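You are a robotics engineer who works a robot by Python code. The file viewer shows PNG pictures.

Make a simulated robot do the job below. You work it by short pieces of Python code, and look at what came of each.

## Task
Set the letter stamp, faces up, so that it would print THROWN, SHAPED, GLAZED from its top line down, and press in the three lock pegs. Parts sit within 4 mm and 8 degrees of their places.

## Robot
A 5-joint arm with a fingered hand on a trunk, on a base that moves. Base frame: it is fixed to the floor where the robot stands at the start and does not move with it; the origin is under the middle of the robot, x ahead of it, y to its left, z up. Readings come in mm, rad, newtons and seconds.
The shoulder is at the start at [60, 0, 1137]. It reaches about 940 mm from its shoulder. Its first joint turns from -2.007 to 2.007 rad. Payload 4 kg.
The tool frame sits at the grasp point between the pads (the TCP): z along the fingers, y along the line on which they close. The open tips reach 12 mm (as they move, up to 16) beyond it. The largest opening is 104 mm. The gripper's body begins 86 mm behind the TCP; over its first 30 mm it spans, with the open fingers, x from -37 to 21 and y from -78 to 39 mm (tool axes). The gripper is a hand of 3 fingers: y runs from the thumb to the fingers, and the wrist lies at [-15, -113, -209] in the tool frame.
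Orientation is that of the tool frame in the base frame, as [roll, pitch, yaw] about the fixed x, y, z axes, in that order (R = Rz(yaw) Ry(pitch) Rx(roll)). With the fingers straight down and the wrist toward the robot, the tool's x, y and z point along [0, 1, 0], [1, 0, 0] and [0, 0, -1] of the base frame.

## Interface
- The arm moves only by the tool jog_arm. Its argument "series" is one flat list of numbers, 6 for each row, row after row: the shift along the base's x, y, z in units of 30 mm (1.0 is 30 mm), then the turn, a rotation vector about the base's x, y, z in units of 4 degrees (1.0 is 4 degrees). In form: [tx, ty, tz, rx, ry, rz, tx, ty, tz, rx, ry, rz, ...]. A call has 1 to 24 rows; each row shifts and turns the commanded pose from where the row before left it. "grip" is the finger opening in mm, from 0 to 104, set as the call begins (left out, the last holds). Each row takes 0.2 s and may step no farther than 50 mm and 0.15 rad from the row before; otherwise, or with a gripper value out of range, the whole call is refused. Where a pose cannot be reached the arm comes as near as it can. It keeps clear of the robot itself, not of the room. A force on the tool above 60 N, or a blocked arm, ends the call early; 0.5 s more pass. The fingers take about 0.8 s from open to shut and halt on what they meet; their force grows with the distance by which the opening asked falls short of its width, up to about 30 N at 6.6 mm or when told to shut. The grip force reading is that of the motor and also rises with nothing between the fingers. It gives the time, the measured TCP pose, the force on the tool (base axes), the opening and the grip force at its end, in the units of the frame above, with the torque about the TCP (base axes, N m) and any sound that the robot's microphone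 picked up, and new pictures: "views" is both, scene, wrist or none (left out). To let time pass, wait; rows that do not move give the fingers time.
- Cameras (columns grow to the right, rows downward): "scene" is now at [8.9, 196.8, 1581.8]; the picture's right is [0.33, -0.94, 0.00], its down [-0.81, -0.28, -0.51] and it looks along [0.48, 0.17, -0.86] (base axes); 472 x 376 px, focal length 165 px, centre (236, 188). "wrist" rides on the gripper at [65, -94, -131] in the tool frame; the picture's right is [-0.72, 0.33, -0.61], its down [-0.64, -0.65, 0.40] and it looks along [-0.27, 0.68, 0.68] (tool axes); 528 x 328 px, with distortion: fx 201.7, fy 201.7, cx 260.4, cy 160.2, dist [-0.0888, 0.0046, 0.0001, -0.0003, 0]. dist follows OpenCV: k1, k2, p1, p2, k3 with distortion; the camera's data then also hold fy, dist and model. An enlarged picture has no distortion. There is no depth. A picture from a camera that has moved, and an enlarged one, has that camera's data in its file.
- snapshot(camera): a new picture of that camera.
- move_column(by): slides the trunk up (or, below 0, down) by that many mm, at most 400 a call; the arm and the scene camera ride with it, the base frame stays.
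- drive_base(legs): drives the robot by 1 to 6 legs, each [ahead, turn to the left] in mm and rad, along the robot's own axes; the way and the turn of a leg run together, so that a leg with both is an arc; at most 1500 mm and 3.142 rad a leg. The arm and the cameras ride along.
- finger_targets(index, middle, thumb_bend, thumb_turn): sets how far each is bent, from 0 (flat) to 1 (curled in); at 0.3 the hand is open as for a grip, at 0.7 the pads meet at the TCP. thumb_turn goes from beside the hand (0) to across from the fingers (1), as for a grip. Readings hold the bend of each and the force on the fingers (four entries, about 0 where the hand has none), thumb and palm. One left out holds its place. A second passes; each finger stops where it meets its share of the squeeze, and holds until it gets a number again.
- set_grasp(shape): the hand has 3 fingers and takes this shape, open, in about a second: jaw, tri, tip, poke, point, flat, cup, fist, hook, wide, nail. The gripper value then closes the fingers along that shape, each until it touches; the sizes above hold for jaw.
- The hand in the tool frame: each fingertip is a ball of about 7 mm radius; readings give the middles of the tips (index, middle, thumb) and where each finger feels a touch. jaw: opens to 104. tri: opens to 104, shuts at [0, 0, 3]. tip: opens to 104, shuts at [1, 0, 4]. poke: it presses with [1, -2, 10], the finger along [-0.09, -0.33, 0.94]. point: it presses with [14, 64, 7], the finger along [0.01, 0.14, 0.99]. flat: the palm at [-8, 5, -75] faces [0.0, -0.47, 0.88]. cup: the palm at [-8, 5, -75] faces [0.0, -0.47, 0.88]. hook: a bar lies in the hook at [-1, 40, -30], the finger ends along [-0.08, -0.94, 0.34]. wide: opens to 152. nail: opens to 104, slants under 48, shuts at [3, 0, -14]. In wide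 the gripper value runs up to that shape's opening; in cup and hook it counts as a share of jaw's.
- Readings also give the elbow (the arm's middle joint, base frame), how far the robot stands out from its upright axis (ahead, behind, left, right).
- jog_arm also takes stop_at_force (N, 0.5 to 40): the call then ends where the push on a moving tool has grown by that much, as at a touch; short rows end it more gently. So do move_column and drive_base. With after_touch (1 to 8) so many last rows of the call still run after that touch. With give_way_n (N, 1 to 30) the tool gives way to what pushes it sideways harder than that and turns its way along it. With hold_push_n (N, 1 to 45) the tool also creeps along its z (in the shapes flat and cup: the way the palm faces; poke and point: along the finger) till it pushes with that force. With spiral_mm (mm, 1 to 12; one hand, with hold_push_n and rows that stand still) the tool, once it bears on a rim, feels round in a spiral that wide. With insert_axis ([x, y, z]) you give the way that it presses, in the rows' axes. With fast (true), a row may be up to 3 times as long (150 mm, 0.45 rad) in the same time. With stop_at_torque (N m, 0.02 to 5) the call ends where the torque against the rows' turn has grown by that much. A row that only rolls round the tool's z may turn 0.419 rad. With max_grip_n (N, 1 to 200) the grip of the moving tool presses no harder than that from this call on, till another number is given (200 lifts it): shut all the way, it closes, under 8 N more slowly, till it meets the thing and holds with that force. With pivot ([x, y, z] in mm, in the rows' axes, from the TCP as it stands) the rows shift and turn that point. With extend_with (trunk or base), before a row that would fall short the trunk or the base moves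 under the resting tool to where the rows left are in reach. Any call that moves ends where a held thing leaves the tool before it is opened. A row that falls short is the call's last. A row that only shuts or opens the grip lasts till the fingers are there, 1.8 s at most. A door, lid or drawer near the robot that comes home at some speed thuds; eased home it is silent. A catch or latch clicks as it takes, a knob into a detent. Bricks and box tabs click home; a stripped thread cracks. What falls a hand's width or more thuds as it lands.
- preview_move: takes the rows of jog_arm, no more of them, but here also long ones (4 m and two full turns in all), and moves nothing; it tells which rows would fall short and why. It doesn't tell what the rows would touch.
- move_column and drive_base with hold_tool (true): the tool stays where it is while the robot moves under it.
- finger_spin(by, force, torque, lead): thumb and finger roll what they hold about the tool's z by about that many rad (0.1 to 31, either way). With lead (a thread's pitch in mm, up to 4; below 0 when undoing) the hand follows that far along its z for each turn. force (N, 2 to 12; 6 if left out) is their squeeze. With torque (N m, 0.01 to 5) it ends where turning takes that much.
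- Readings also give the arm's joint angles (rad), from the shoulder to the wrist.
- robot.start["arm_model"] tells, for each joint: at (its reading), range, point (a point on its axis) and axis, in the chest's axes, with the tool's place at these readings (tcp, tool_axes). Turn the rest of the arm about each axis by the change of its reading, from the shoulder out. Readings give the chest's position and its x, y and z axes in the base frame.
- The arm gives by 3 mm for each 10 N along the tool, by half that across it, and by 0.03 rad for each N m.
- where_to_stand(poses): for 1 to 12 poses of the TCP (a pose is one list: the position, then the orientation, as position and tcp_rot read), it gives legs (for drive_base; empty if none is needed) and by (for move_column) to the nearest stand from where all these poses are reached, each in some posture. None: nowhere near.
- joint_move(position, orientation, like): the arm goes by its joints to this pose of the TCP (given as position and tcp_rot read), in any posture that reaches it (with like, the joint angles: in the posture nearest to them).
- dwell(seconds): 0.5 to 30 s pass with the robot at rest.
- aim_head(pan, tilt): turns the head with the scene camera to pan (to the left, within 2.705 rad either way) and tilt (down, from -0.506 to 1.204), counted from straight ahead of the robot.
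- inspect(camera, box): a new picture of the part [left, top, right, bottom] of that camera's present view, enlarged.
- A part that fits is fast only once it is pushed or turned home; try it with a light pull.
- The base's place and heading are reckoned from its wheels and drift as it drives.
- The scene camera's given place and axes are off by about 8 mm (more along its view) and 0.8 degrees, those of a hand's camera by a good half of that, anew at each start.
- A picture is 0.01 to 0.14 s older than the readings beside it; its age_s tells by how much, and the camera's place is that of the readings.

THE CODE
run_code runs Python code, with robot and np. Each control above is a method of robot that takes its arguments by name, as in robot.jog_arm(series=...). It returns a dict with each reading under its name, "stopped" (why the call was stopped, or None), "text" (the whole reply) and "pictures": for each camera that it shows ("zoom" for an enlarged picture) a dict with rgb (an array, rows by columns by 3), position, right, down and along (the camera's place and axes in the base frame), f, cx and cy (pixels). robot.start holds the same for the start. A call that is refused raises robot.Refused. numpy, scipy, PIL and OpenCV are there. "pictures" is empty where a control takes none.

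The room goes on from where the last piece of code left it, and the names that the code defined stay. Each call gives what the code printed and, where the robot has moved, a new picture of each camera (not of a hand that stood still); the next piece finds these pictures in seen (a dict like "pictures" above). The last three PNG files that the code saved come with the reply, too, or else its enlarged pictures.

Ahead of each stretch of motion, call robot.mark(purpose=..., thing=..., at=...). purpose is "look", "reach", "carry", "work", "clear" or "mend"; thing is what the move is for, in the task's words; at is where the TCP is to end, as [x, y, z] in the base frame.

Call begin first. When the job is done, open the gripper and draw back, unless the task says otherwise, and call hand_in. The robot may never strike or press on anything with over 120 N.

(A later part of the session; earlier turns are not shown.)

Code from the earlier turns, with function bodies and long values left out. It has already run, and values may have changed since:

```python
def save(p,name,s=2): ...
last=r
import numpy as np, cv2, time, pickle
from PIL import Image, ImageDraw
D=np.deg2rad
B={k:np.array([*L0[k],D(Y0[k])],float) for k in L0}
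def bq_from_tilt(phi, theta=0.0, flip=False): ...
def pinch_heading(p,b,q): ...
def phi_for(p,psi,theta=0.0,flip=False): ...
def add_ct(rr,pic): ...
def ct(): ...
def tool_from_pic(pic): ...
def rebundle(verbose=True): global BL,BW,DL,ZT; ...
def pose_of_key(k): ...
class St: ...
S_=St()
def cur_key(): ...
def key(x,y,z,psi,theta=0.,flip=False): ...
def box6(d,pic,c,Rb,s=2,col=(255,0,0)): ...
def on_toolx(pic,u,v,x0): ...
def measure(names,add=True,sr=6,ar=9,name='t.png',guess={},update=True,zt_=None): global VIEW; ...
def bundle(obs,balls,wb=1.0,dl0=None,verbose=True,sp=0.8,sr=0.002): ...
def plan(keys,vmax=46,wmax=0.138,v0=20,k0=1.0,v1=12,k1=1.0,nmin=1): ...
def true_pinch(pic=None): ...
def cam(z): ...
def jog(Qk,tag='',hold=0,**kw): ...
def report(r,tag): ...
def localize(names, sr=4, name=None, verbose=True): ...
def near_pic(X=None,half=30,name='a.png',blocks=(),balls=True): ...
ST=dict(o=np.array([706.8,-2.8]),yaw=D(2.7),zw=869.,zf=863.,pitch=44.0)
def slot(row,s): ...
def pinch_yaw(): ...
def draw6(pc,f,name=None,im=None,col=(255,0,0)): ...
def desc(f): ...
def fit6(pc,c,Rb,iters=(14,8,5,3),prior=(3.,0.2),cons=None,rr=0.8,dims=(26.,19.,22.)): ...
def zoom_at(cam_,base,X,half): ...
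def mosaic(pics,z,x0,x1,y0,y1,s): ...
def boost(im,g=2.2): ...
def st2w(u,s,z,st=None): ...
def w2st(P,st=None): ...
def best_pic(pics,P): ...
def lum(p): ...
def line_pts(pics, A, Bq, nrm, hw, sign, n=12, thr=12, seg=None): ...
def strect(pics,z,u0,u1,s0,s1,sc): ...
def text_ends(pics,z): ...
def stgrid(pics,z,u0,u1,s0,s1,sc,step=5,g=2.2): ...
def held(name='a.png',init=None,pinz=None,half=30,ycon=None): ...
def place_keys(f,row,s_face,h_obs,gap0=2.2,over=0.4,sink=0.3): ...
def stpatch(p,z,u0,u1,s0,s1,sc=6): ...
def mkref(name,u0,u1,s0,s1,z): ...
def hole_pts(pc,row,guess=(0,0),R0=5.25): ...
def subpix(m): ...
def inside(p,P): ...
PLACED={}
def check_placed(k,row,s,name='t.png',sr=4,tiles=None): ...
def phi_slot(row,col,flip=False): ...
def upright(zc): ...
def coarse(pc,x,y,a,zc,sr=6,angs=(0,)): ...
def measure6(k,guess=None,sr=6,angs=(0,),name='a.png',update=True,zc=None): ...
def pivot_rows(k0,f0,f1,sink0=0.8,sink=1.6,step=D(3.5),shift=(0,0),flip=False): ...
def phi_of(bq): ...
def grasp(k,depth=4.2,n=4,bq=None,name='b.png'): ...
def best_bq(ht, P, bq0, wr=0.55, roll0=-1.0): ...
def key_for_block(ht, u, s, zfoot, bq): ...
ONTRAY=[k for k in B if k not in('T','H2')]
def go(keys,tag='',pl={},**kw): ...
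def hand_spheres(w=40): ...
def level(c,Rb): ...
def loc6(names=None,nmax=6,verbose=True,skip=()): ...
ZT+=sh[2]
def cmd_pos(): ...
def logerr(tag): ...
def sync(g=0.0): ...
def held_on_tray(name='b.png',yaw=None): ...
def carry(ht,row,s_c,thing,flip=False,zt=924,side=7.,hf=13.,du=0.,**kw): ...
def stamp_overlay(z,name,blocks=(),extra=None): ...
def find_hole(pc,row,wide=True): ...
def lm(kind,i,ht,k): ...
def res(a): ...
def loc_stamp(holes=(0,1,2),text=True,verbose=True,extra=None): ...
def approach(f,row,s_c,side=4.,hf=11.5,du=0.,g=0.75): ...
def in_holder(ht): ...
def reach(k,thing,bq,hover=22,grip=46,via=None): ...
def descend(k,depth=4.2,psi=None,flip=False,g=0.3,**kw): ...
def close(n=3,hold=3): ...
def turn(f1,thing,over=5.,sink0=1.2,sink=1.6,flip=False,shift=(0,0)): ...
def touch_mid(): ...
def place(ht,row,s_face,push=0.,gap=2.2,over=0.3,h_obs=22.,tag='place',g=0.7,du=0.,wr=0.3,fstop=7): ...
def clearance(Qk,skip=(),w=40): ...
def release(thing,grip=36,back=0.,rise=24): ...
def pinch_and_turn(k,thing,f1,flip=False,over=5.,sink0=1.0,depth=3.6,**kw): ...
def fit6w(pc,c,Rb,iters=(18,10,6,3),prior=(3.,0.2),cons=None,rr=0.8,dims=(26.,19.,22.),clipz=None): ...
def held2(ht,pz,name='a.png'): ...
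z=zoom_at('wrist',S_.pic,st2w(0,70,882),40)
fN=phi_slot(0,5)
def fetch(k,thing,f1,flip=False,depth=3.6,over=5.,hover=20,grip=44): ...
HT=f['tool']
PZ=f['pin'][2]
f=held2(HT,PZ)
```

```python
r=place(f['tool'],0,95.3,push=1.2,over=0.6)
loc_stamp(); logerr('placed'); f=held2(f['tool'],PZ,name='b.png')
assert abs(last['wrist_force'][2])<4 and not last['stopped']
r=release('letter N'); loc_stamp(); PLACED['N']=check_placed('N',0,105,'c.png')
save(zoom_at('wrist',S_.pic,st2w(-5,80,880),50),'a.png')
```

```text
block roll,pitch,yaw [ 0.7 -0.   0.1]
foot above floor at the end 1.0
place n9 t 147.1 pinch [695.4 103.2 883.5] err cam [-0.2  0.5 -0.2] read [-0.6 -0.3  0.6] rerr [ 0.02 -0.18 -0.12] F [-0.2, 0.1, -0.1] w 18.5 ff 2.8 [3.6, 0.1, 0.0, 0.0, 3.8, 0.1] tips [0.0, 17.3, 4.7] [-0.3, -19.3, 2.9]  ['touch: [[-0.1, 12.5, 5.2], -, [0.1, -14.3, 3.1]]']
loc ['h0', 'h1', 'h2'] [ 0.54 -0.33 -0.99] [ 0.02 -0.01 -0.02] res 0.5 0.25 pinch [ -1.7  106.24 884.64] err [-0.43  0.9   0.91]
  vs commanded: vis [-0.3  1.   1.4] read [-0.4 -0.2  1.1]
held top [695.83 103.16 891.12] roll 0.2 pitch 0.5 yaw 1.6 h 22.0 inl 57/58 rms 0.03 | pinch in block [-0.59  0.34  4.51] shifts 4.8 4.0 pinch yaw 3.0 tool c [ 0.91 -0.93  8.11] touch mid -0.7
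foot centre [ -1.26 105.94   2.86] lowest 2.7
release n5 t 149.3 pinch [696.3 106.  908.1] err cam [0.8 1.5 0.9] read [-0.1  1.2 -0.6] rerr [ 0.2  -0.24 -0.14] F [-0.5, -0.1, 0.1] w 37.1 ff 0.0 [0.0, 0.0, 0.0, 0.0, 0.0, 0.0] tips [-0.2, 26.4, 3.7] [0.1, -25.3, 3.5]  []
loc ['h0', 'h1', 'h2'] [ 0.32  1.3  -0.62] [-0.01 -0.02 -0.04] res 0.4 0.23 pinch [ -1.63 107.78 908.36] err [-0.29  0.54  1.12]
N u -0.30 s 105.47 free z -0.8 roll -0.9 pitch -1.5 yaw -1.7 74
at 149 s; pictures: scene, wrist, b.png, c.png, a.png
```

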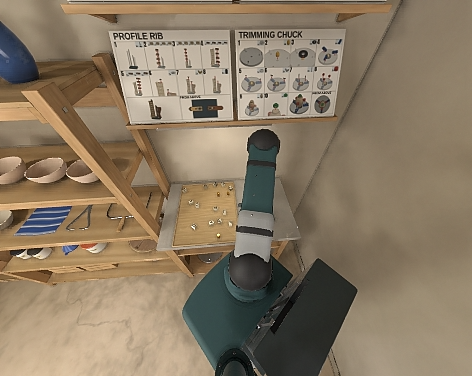

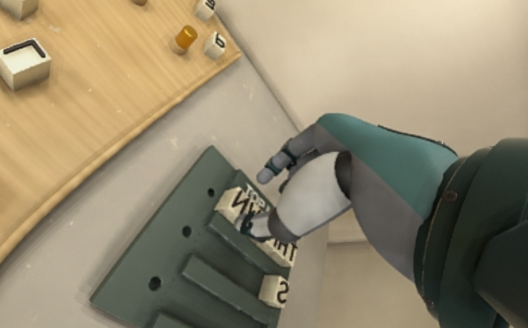

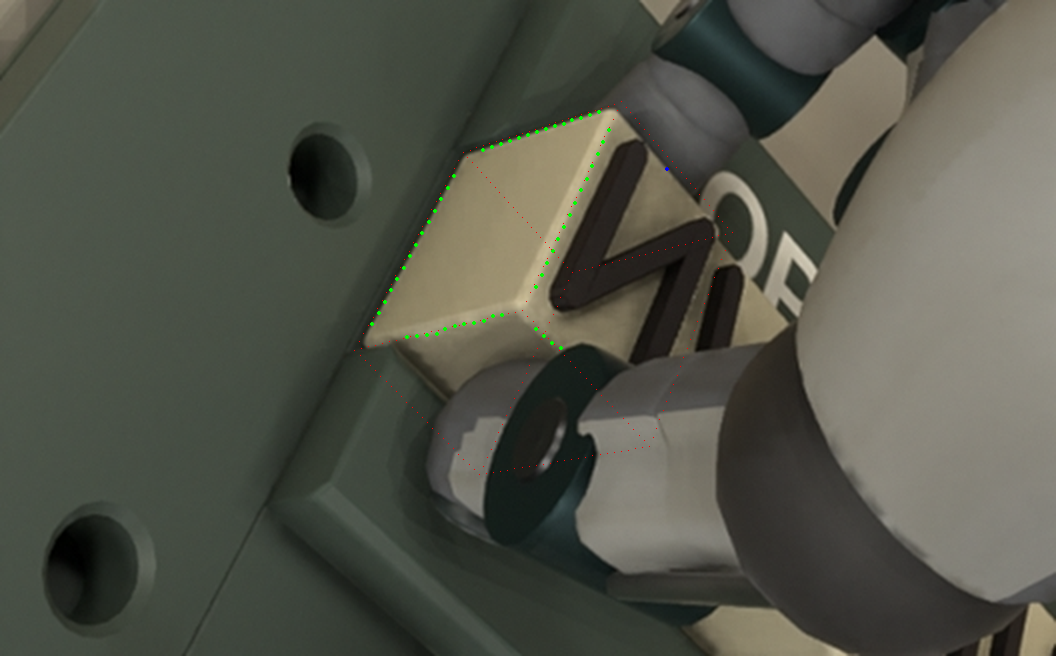

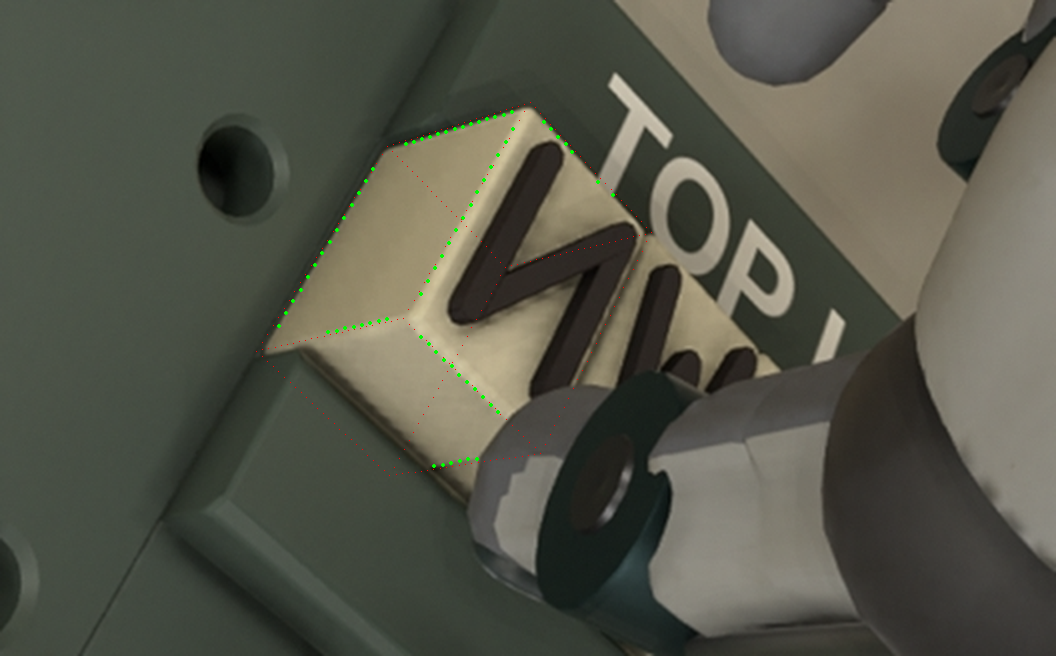

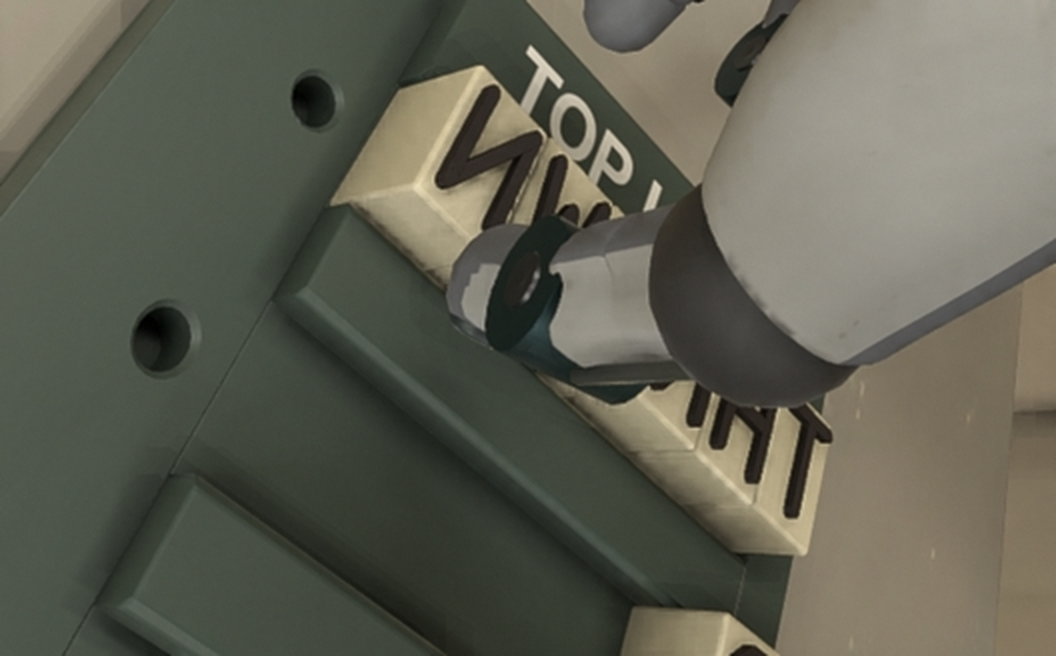

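```python
def fetch_n(k,thing,f1,depth=4.0,hover=20,grip=40):
    x,y,a=B[k]; kk=key(x,y,ZT-4,a+np.pi/2); f0=phi_of(kk[3:])
    cl=clearance(pivot_rows(kk,f0,f1),skip=[k],w=19); cl2=clearance([kk],skip=[k],w=grip)
    print('phi %.1f -> %.1f'%(np.degrees(f0),np.degrees(f1)),cl,cl2); assert min(v[0] for v in list(cl.values())+list(cl2.values()))>1
    reach(k,thing,kk[3:],hover=hover,grip=grip)
    loc6(); f=measure6(k,name='c.png',angs=D(np.array([-3,0,3]))); assert f['inl'].sum()>35 and np.linalg.norm(B[k][:2]-[x,y])<3
    descend(k,depth=depth,psi=B[k][2]+np.pi/2); loc6(); near_pic(blocks=[B[k]],half=40)
for ff in (-38,-42,-46): print(ff,np.degrees(pinch_heading([*B['H1'][:2],876],*bq_from_tilt(D(ff)))).round(1))
for ff in (38,42,46): print(ff,np.degrees(pinch_heading([*B['H1'][:2],876],*bq_from_tilt(D(ff)))).round(1))
fetch_n('H1','letter H',D(-43))
```

```text
-38 -11.2
-42 -13.6
-46 -15.7
38 71.7
42 74.2
46 76.4
phi 12.8 -> -43.0 {'floor': (6.6, 0)} {'floor': (9.2, 0)}
{'floor': (33.2, 0)}
to H1 n15 t 152.8 pinch [839.9 568.  900.7] err cam [-0.1 -0.7  0.7] read [ 1.4 -0.8  0.7] rerr [-0.13  0.43 -0.34] F [0.4, -0.9, 0.2] w 39.6 ff 0.0 [0.1, 0.0, 0.0, 0.0, 0.0, 0.0] tips [0.4, 26.5, 4.4] [0.4, -28.6, 2.8]  []
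no landmarks
H1 [838.07 568.33] yaw -41.7 moved [-2.  -0.5] turned 1.0 inl 97/100 rms 0.12
down n4 t 154.1 pinch [840.  567.4 874.8] err cam [ 1.9 -0.9 -1.2] read [-0.1  0.3 -0.8] rerr [ 0.14 -0.05 -0.31] F [-0.6, -0.2, -0.8] w 39.6 ff 0.1 [0.0, 0.0, 0.0, 0.1, 0.0, 0.0] tips [0.4, 26.5, 4.4] [0.4, -28.6, 2.8]  []
loc ['H1'] [-1.63 -0.75 -0.22] [ 0.02 -0.04  0.01] res [1.3] err [ 0.55  0.09 -2.25]
at 154 s; pictures: scene, wrist, c.png, a.png
```

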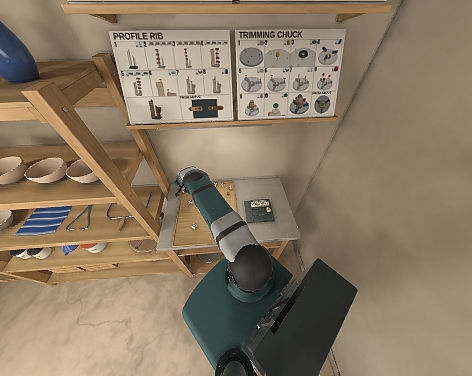

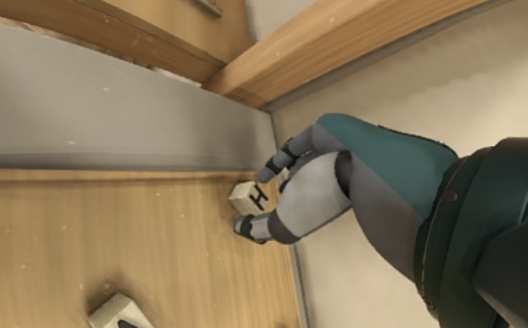

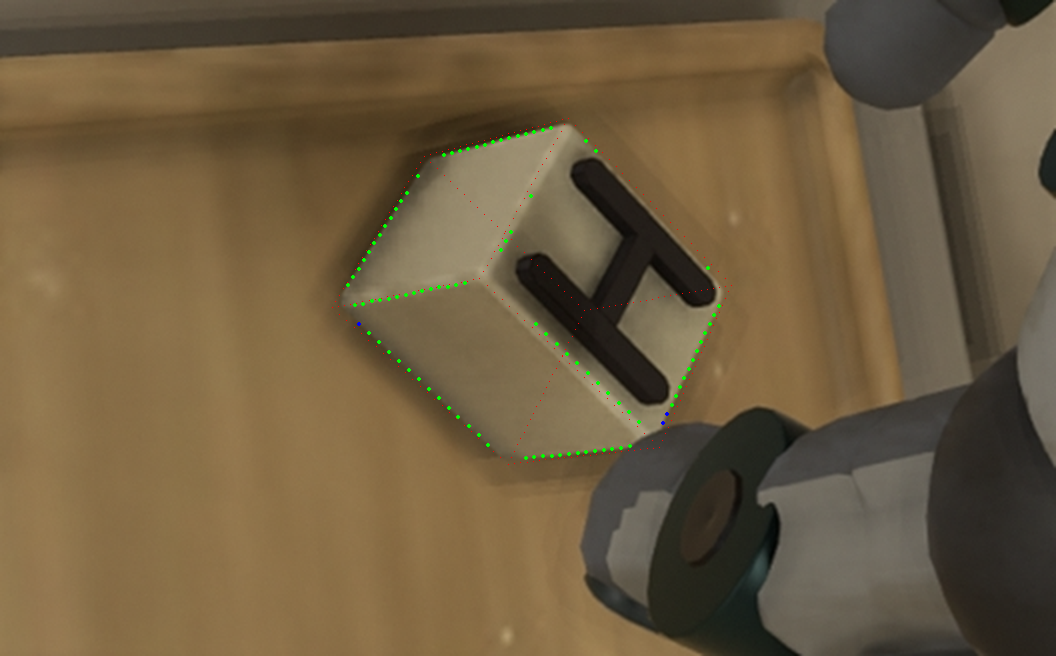

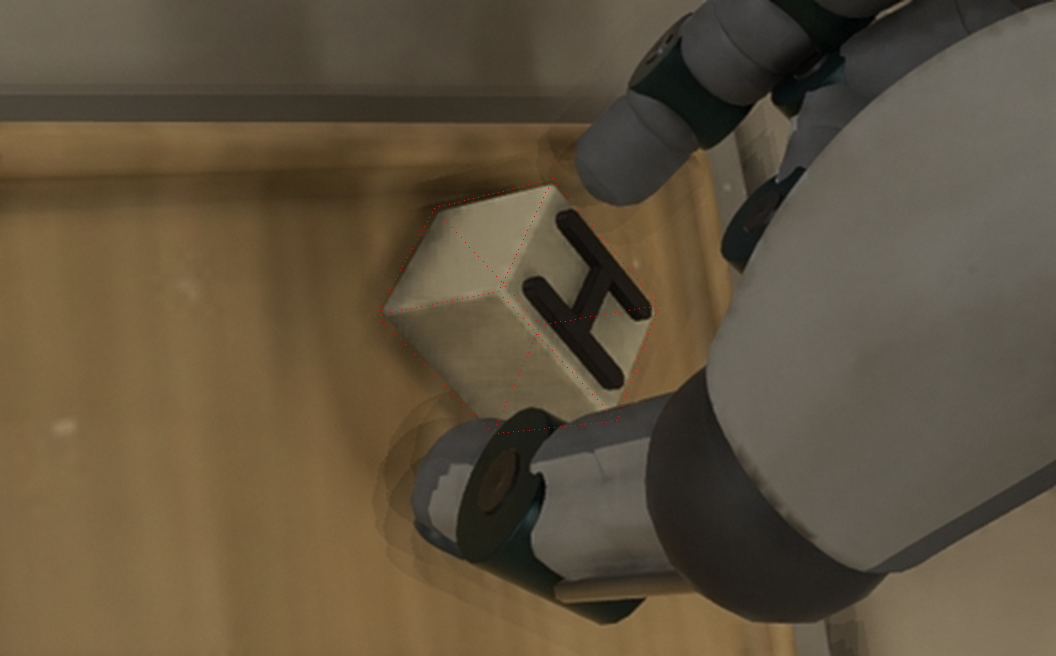

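```python
import inspect as _ins
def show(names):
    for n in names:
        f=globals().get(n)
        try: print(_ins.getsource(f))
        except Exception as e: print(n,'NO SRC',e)
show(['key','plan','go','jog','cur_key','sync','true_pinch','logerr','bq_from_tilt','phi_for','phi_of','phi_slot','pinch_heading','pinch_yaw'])
```

```text
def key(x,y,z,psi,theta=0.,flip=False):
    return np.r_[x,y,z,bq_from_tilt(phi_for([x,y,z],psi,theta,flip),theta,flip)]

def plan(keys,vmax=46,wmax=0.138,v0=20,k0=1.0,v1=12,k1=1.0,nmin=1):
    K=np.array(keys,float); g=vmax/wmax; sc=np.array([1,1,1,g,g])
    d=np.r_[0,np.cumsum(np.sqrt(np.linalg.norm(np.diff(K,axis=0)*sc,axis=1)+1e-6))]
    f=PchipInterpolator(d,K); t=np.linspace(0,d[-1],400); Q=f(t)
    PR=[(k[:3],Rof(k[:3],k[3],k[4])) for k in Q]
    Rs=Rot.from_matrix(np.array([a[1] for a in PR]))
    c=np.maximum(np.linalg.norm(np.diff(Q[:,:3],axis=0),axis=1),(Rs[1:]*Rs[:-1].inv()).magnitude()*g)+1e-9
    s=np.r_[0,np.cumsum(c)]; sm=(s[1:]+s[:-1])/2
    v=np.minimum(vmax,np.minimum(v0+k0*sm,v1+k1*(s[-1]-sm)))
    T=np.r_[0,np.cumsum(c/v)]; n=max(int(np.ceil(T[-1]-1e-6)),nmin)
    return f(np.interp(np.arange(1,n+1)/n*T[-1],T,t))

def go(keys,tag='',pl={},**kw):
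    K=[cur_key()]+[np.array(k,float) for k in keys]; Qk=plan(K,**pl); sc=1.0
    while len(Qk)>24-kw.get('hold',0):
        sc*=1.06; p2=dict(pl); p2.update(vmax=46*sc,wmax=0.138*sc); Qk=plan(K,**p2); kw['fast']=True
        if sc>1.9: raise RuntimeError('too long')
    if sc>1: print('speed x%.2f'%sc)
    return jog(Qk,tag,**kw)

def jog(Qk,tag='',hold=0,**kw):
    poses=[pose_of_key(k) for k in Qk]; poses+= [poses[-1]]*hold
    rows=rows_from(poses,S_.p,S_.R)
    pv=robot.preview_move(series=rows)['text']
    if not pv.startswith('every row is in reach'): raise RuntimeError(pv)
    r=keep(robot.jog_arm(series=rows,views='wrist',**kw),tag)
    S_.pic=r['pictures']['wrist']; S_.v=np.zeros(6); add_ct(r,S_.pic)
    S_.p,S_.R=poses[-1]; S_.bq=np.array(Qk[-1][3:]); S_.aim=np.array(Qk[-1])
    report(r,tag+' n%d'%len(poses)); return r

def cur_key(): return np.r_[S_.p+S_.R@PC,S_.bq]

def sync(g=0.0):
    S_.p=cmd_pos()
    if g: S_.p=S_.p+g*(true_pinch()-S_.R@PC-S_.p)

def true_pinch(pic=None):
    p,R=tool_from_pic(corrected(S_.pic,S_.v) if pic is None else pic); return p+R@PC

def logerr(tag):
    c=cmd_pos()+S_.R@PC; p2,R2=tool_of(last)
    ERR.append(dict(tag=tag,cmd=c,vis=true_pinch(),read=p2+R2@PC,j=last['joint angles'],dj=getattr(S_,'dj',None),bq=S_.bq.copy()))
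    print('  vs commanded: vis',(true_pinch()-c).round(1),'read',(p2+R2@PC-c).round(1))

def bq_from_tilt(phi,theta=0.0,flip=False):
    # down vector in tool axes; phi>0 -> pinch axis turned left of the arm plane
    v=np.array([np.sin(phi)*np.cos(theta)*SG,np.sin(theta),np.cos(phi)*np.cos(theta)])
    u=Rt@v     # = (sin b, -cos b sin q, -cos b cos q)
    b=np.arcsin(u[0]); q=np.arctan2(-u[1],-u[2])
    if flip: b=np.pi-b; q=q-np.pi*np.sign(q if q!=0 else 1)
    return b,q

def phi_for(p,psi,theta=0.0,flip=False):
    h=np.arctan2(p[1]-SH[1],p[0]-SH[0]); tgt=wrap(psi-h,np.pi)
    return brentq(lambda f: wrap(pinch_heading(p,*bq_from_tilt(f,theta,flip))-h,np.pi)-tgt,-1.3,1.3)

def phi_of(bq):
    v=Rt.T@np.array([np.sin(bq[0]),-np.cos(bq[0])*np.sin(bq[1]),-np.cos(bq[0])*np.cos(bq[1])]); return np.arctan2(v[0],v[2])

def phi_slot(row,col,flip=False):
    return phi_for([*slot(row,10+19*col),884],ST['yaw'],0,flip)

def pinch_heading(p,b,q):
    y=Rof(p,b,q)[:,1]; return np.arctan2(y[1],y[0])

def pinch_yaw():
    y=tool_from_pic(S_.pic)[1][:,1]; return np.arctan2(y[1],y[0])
at 154 s; pictures: none, as the robot has not moved
```

```python
save(S_.pic,'w.png',2); near_pic(blocks=[B['H1']],half=40,name='a.png')
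print(last['text'])
print(true_pinch(), cur_key(), np.degrees(phi_of(S_.bq)))
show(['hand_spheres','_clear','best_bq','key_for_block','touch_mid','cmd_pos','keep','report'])
```

```text
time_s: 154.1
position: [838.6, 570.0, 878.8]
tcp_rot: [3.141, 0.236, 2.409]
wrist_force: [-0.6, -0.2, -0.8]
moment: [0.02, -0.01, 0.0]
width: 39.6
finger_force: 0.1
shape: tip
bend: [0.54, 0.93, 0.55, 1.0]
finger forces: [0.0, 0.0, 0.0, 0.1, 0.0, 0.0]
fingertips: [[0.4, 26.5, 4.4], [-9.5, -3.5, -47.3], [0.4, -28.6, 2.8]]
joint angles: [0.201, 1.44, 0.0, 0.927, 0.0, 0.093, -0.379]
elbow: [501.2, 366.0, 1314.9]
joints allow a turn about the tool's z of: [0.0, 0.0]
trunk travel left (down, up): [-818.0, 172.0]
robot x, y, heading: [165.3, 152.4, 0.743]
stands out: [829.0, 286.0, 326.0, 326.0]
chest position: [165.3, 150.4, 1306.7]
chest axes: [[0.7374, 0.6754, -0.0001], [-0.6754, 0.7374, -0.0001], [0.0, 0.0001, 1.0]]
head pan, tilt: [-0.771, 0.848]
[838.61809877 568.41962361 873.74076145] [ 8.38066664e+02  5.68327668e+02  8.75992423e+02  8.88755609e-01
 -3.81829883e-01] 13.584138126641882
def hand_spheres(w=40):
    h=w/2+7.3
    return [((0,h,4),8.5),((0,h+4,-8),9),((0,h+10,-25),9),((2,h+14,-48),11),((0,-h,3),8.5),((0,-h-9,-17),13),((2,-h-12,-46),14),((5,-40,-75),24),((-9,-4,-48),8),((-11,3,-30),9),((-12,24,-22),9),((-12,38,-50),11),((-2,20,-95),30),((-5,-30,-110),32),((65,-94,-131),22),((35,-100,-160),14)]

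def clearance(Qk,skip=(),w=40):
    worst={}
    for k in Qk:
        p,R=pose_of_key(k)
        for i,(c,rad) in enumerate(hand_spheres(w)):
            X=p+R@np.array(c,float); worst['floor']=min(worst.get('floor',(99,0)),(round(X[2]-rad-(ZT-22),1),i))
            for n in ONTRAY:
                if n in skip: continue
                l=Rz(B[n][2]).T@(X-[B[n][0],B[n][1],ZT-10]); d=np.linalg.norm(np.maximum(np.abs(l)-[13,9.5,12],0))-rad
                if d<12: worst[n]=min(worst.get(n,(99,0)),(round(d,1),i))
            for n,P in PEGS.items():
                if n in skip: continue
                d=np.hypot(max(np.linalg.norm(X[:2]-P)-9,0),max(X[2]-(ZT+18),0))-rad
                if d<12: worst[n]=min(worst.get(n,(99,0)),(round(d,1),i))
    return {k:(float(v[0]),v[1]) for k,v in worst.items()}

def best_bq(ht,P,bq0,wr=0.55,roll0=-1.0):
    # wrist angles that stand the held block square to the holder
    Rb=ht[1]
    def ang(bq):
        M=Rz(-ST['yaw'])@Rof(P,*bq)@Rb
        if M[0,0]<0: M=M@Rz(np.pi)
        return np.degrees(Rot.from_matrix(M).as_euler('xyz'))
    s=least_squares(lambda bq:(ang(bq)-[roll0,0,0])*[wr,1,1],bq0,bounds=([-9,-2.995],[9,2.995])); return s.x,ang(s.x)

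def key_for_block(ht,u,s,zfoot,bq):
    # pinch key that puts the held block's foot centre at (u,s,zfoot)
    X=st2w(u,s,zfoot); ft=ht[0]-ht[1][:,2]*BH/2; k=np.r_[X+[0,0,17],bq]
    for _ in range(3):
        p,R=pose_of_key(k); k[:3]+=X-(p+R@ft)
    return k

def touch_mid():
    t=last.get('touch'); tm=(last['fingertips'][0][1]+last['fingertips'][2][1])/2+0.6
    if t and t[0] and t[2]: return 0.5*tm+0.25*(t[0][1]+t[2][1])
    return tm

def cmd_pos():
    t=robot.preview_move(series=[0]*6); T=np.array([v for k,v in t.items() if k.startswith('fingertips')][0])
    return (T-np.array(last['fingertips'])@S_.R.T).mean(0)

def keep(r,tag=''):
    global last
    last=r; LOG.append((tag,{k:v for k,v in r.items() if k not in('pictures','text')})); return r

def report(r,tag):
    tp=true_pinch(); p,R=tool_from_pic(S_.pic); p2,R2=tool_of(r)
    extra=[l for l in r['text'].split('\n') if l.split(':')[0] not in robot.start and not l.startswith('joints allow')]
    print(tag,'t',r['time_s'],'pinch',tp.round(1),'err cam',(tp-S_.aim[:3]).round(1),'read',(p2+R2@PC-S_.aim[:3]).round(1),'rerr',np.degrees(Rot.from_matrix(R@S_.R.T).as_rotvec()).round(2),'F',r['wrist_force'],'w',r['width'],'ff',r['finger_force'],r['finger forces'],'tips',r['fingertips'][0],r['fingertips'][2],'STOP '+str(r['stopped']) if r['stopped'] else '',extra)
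at 154 s; pictures: w.png, a.png
```

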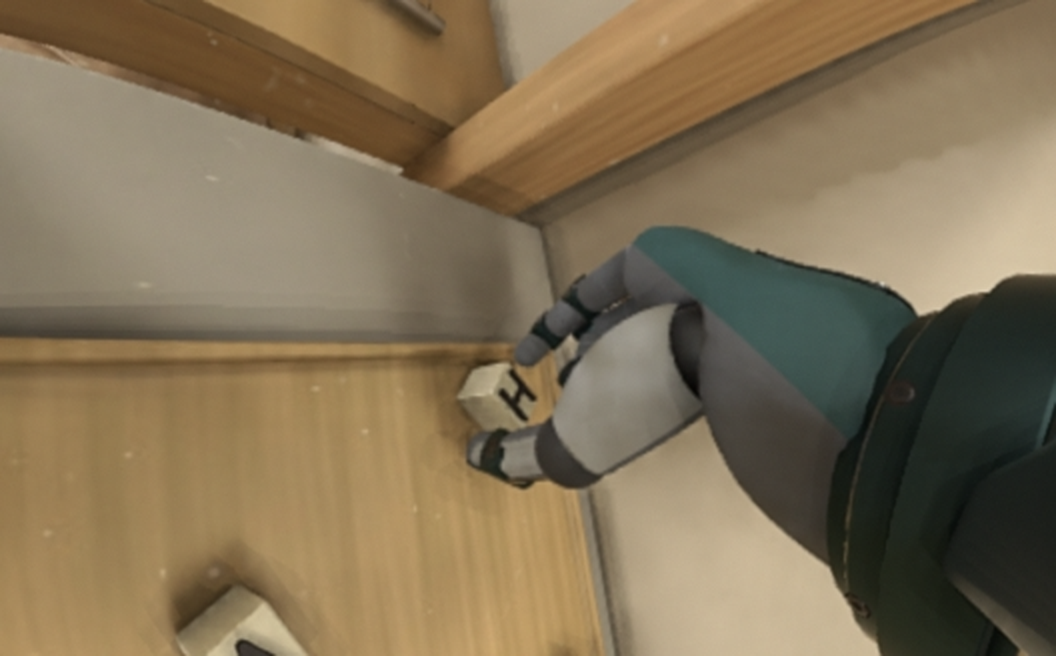

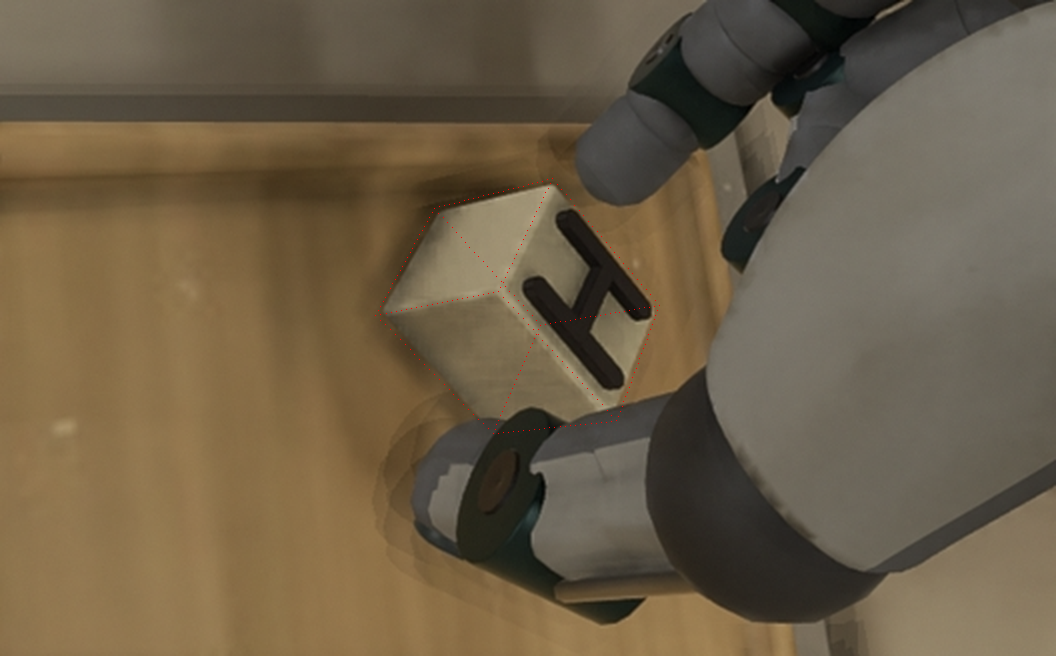

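```python
k='H1'; thing='letter H'
x,y,a=B[k]; e=true_pinch()-[x,y,ZT-4.2]; print('off',e.round(1)); sync(); k0=cur_key(); k0[2]-=0.5*e[2]
robot.mark(purpose='reach',thing=thing,at=list(k0[:3]))
print(clearance(pivot_rows(k0,phi_of(S_.bq),D(-43),shift=(-2,-5)),skip=[k],w=19))
jog([k0],'close',hold=3,grip=0,max_grip_n=3)
turn(D(-43),thing,over=0,sink0=0.8,shift=(-2,-5))
loc6(skip=[k])
tp=true_pinch(); print(tp, np.degrees(pinch_yaw()))
f=measure6(k,guess=[tp[0],tp[1],pinch_yaw()-np.pi/2],angs=D(np.array([-4,0,4,8,12])),name='b.png')
save(S_.pic,'w.png',2)
```

```text
off [ 0.6  0.1 -2.1]
{'floor': (7.0, 0)}
close n4 t 155.3 pinch [839.2 567.4 876.7] err cam [ 1.3 -1.7  0.3] read [ 0.2 -1.   0.9] rerr [ 0.08  0.04 -0.28] F [0.1, 0.5, 0.6] w 10.9 ff 3.0 [2.2, 0.0, 0.0, 0.1, 2.4, 0.0] tips [-0.2, 17.1, 5.2] [0.6, -13.6, 4.1]  ['mean force: [-0.09, 0.22, 0.27]', 'touch: [[0.0, 10.8, 4.5], -, [-0.4, -7.6, 4.3]]']
pivot n14 t 158.6 pinch [836.3 564.7 874.5] err cam [0.6 1.1 0.5] read [-0.8  1.1  0.7] rerr [ 0.03 -0.02 -0.12] F [1.0, -0.2, 0.8] w 16.9 ff 1.3 [0.9, 0.1, 0.0, 0.0, 0.8, 0.1] tips [-0.3, 17.1, 4.7] [0.2, -15.1, 3.0]  ['touch: [[0.0, 10.9, 3.8], -, [-0.9, -7.9, 3.7]]']
no landmarks
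[836.3446215  564.68567589 874.52653259] -14.67206211074947
H1 [839.39 563.58] yaw -99.6 moved [ 1.3 -4.7] turned -57.9 inl 41/44 rms 0.06
at 159 s; pictures: scene, wrist, b.png, w.png
```

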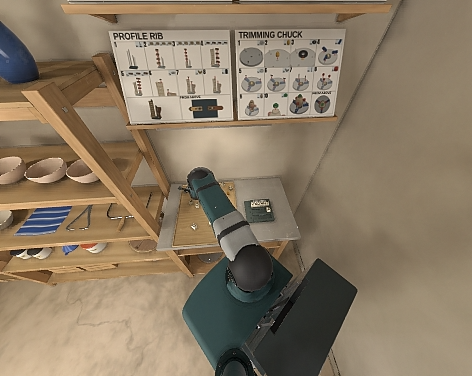

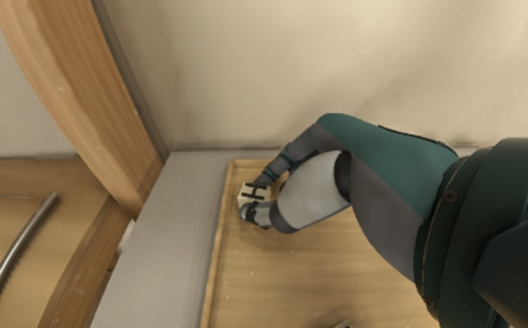

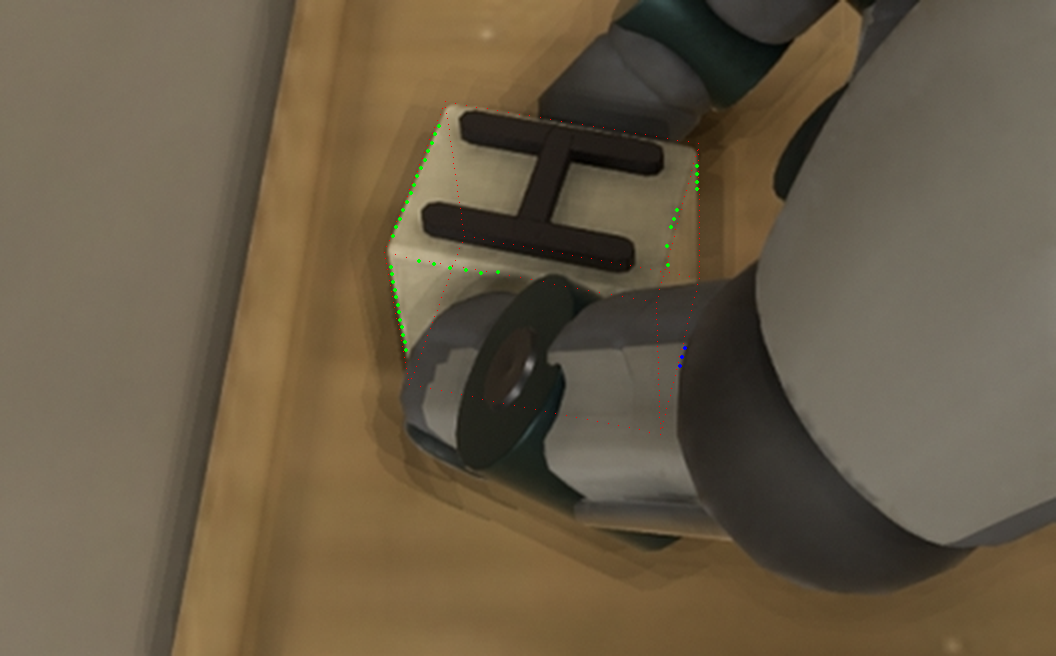

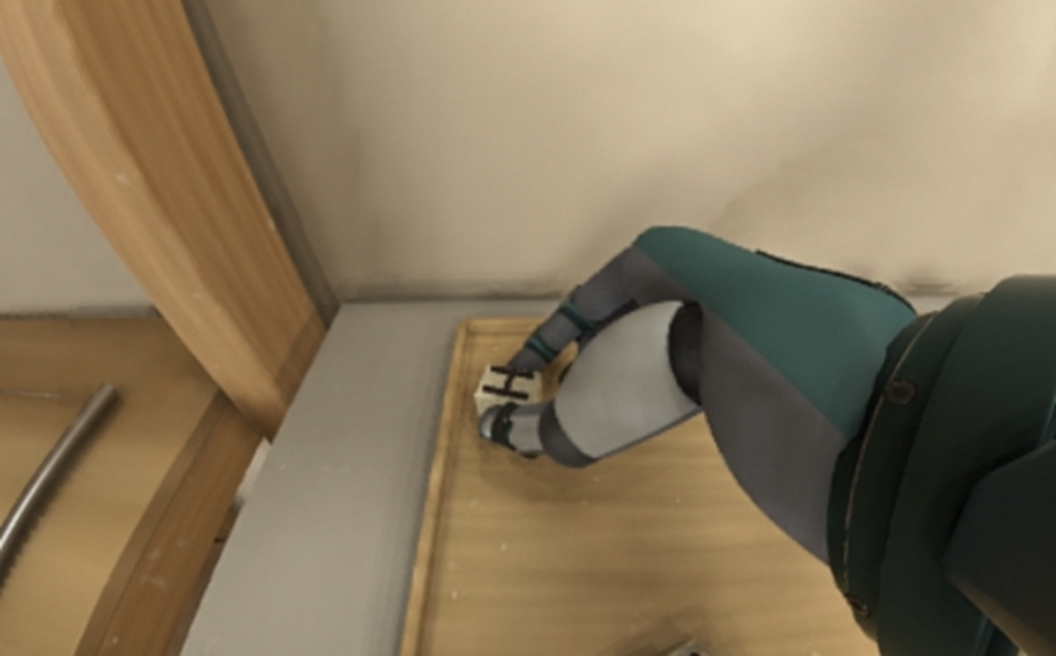

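```python
def regrip(k,thing,psi,fmax=46.,grip=46,lift=13,depth=3.6,flip=False):
    sync(); k0=cur_key(); x,y,a=B[k]; f0=phi_of(S_.bq)
    try: f1=phi_for([x,y,ZT],psi,0,flip)
    except ValueError: f1=-np.sign(f0)*D(fmax)
    f1=np.clip(f1,-D(fmax),D(fmax)); print('phi %.1f -> %.1f, heading %.1f for %.1f'%(np.degrees(f0),np.degrees(f1),np.degrees(pinch_heading([x,y,ZT],*bq_from_tilt(f1,0,flip))),np.degrees(psi)))
    robot.mark(purpose='reach',thing=thing,at=[x,y,ZT-depth])
    P0=k0[:3]; P1=np.array([x,y,ZT-depth]); keys=[]
    for t,h in ((0.03,0.3),(0.15,0.75),(0.33,0.97),(0.5,1),(0.67,0.97),(0.85,0.85),(0.98,0.55),(1,0)):
        keys.append(np.r_[P0+(P1-P0)*t+[0,0,lift*h],bq_from_tilt(f0+(f1-f0)*t,0,flip)])
    pl=dict(v0=5,k0=1.2,v1=2.5,k1=0.55)
    Qk=plan([k0]+keys,**pl); cl=clearance(Qk[1:],w=grip); print(len(Qk),cl); assert min(v[0] for v in cl.values())>1.5
    return go(keys,'regrip',pl=pl,grip=grip)
regrip('H1','letter H',B['H1'][2]+np.pi)
loc6(skip=['H1']); f=measure6('H1',angs=D(np.array([-4,0,4])),name='b.png'); near_pic(blocks=[B['H1']],half=40); print(true_pinch(),np.degrees(pinch_yaw()))
```

```text
phi -43.0 -> 46.0, heading 76.1 for 80.4
21 {'floor': (9.9, 0), 'H1': (6.8, 4)}
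regrip n21 t 163.1 pinch [839.3 564.1 876. ] err cam [-0.1  0.5 -0.4] read [-0.9  0.1 -0.5] rerr [ 0.14  0.18 -0.15] F [0.1, 0.0, -0.1] w 45.3 ff 0.1 [0.1, 0.0, 0.0, 0.0, 0.0, 0.0] tips [-0.1, 29.5, 3.7] [-0.9, -30.6, 3.0]  []
loc ['A1'] [-1.15 -0.3  -0.58] [ 0.   -0.02  0.01] res [0.3] err [-0.92  0.07 -1.42]
H1 [839.89 563.52] yaw -99.1 moved [ 0.5 -0.1] turned 0.5 inl 63/67 rms 0.06
[838.47125257 563.65256838 874.97543345] 76.16712611731647
at 163 s; pictures: scene, wrist, b.png, a.png
```

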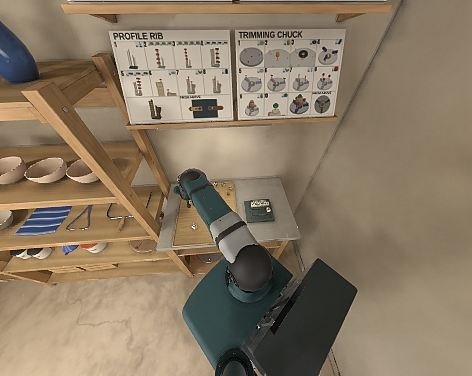

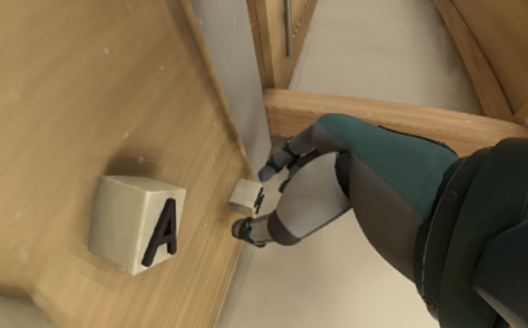

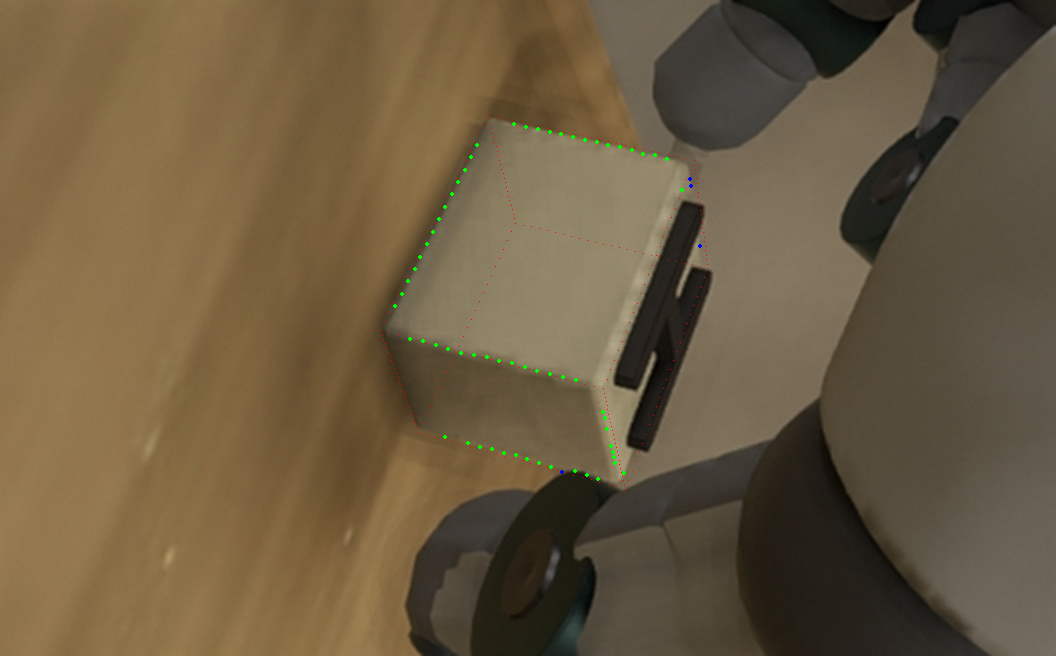

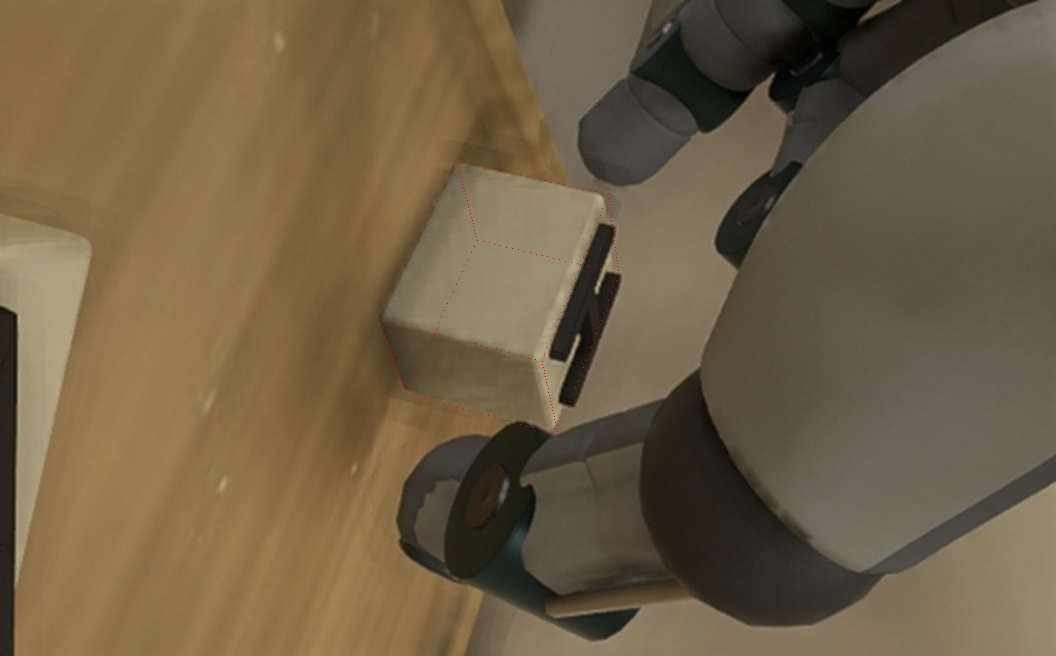

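```python
f=pinch_and_turn('H1','letter H',phi_slot(1,1)-D(1),over=6,shift=(-1,-2))
```

```text
off [-1.4  0.1 -1.4]
close n4 t 164.4 pinch [839.7 563.2 875.4] err cam [-0.8 -0.3 -1.7] read [-0.1  0.3 -0.4] rerr [ 0.06  0.19 -0.18] F [0.3, 0.2, -0.3] w 23.6 ff 3.1 [2.9, 0.1, 0.0, 0.0, 2.9, 0.0] tips [0.6, 17.6, 4.0] [-0.9, -20.2, 2.4]  ['mean force: [0.0, 0.36, 0.08]', 'touch: [[-0.8, 13.5, 4.1], -, [1.3, -13.9, 2.7]]']
pivot n11 t 167.0 pinch [840.1 562.3 875.5] err cam [0.5 1.  0.4] read [0.4 0.7 0.6] rerr [-0.03  0.03 -0.05] F [-1.0, 0.2, 1.2] w 20.7 ff 1.5 [1.5, 0.0, 0.0, 0.0, 1.7, 0.0] tips [0.1, 18.9, 3.9] [-0.9, -20.2, 2.4]  ['touch: [[0.9, 13.5, 3.2], -, [-0.9, -13.0, 2.7]]']
no landmarks
on tray top [841.17 563.75 880.37] roll 1.1 pitch 0.8 yaw 56.3 h 22.0 inl 65/65 rms 0.06 | pinch in block [-1.72  0.03  6.13] shifts 0.8 -0.5 pinch yaw 52.6 tool c [2.45 0.23 9.41] tips mid y -0.7
at 167 s; pictures: scene, wrist, b.png
```

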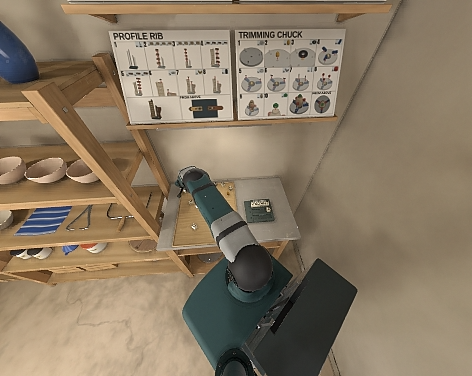

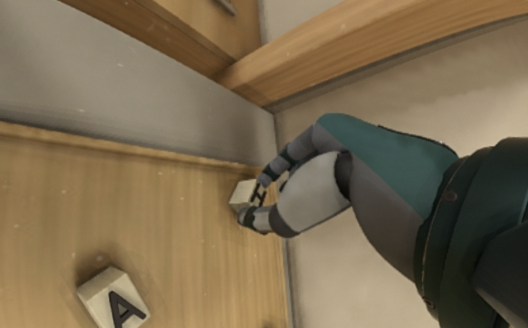

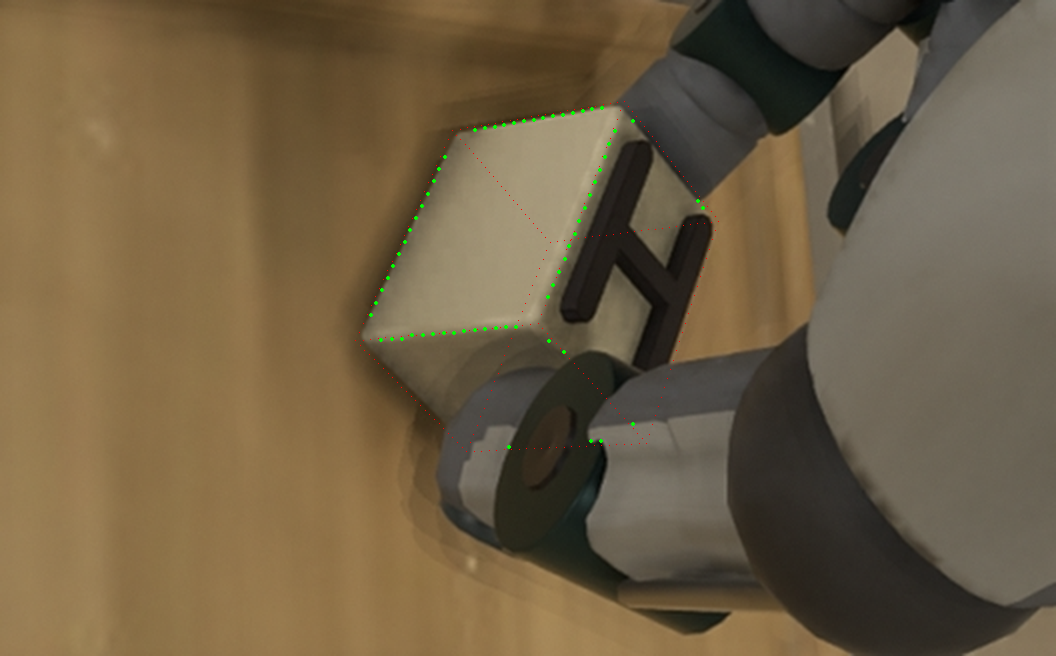

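```python
HT=f['tool']; PZ=f['pin'][2]
bq,an=best_bq(HT,st2w(-ST['pitch'],28.7,884),S_.bq); print(np.degrees(bq),an, np.degrees(phi_of(bq)))
```

```text
[ 48.92827891 -25.78363122] [ 1.99487265 -0.40109597  0.77638976] 16.607399081668632
at 167 s; pictures: none, as the robot has not moved
```

```python
ONTRAY.remove('H1')
carry(HT,1,28.7,'letter H',side=4.5,hf=13,grip=0,max_grip_n=3); loc_stamp(); f=held2(HT,PZ)
stamp_overlay(zoom_at('wrist',S_.pic,true_pinch()-[0,0,12],45),'c.png',blocks=[PLACED['S']])
```

```text
bq [ 48.9 -25.8] block roll,pitch,yaw [ 2.  -0.4  0.8]
{'floor': (30.0, 0), '@H2': (6.3, 0), '@R': (8.0, 0), '@S': (6.7, 0)}
carry n18 t 170.8 pinch [656.2  28.6 897.1] err cam [1.3 0.9 0.7] read [1.3 1.3 0.1] rerr [ 0.02  0.13 -0.06] F [-0.4, 0.3, -0.4] w 20.5 ff 2.7 [3.1, 0.0, 0.0, 0.0, 3.2, 0.0] tips [-0.1, 18.3, 4.0] [0.6, -18.5, 3.4]  ['touch: [[0.6, 14.2, 4.0], -, [0.5, -12.9, 2.7]]']
loc ['h0', 'h1', 'h2'] [-0.31  0.39 -0.11] [ 0.01 -0.01 -0.01] res 0.5 0.25 pinch [-44.99  33.43 896.79] err [0.98 0.84 0.41]
held top [657.49  28.46 900.93] roll 2.3 pitch -0.4 yaw 4.1 h 22.0 inl 83/85 rms 0.07 | pinch in block [-1.76  0.02  6.87] shifts -2.0 -0.3 pinch yaw 0.5 tool c [ 2.72  0.28 10.08] touch mid 0.6
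foot centre [-43.11  34.16  12.68] lowest 12.2
at 171 s; pictures: scene, wrist, a.png, c.png
```

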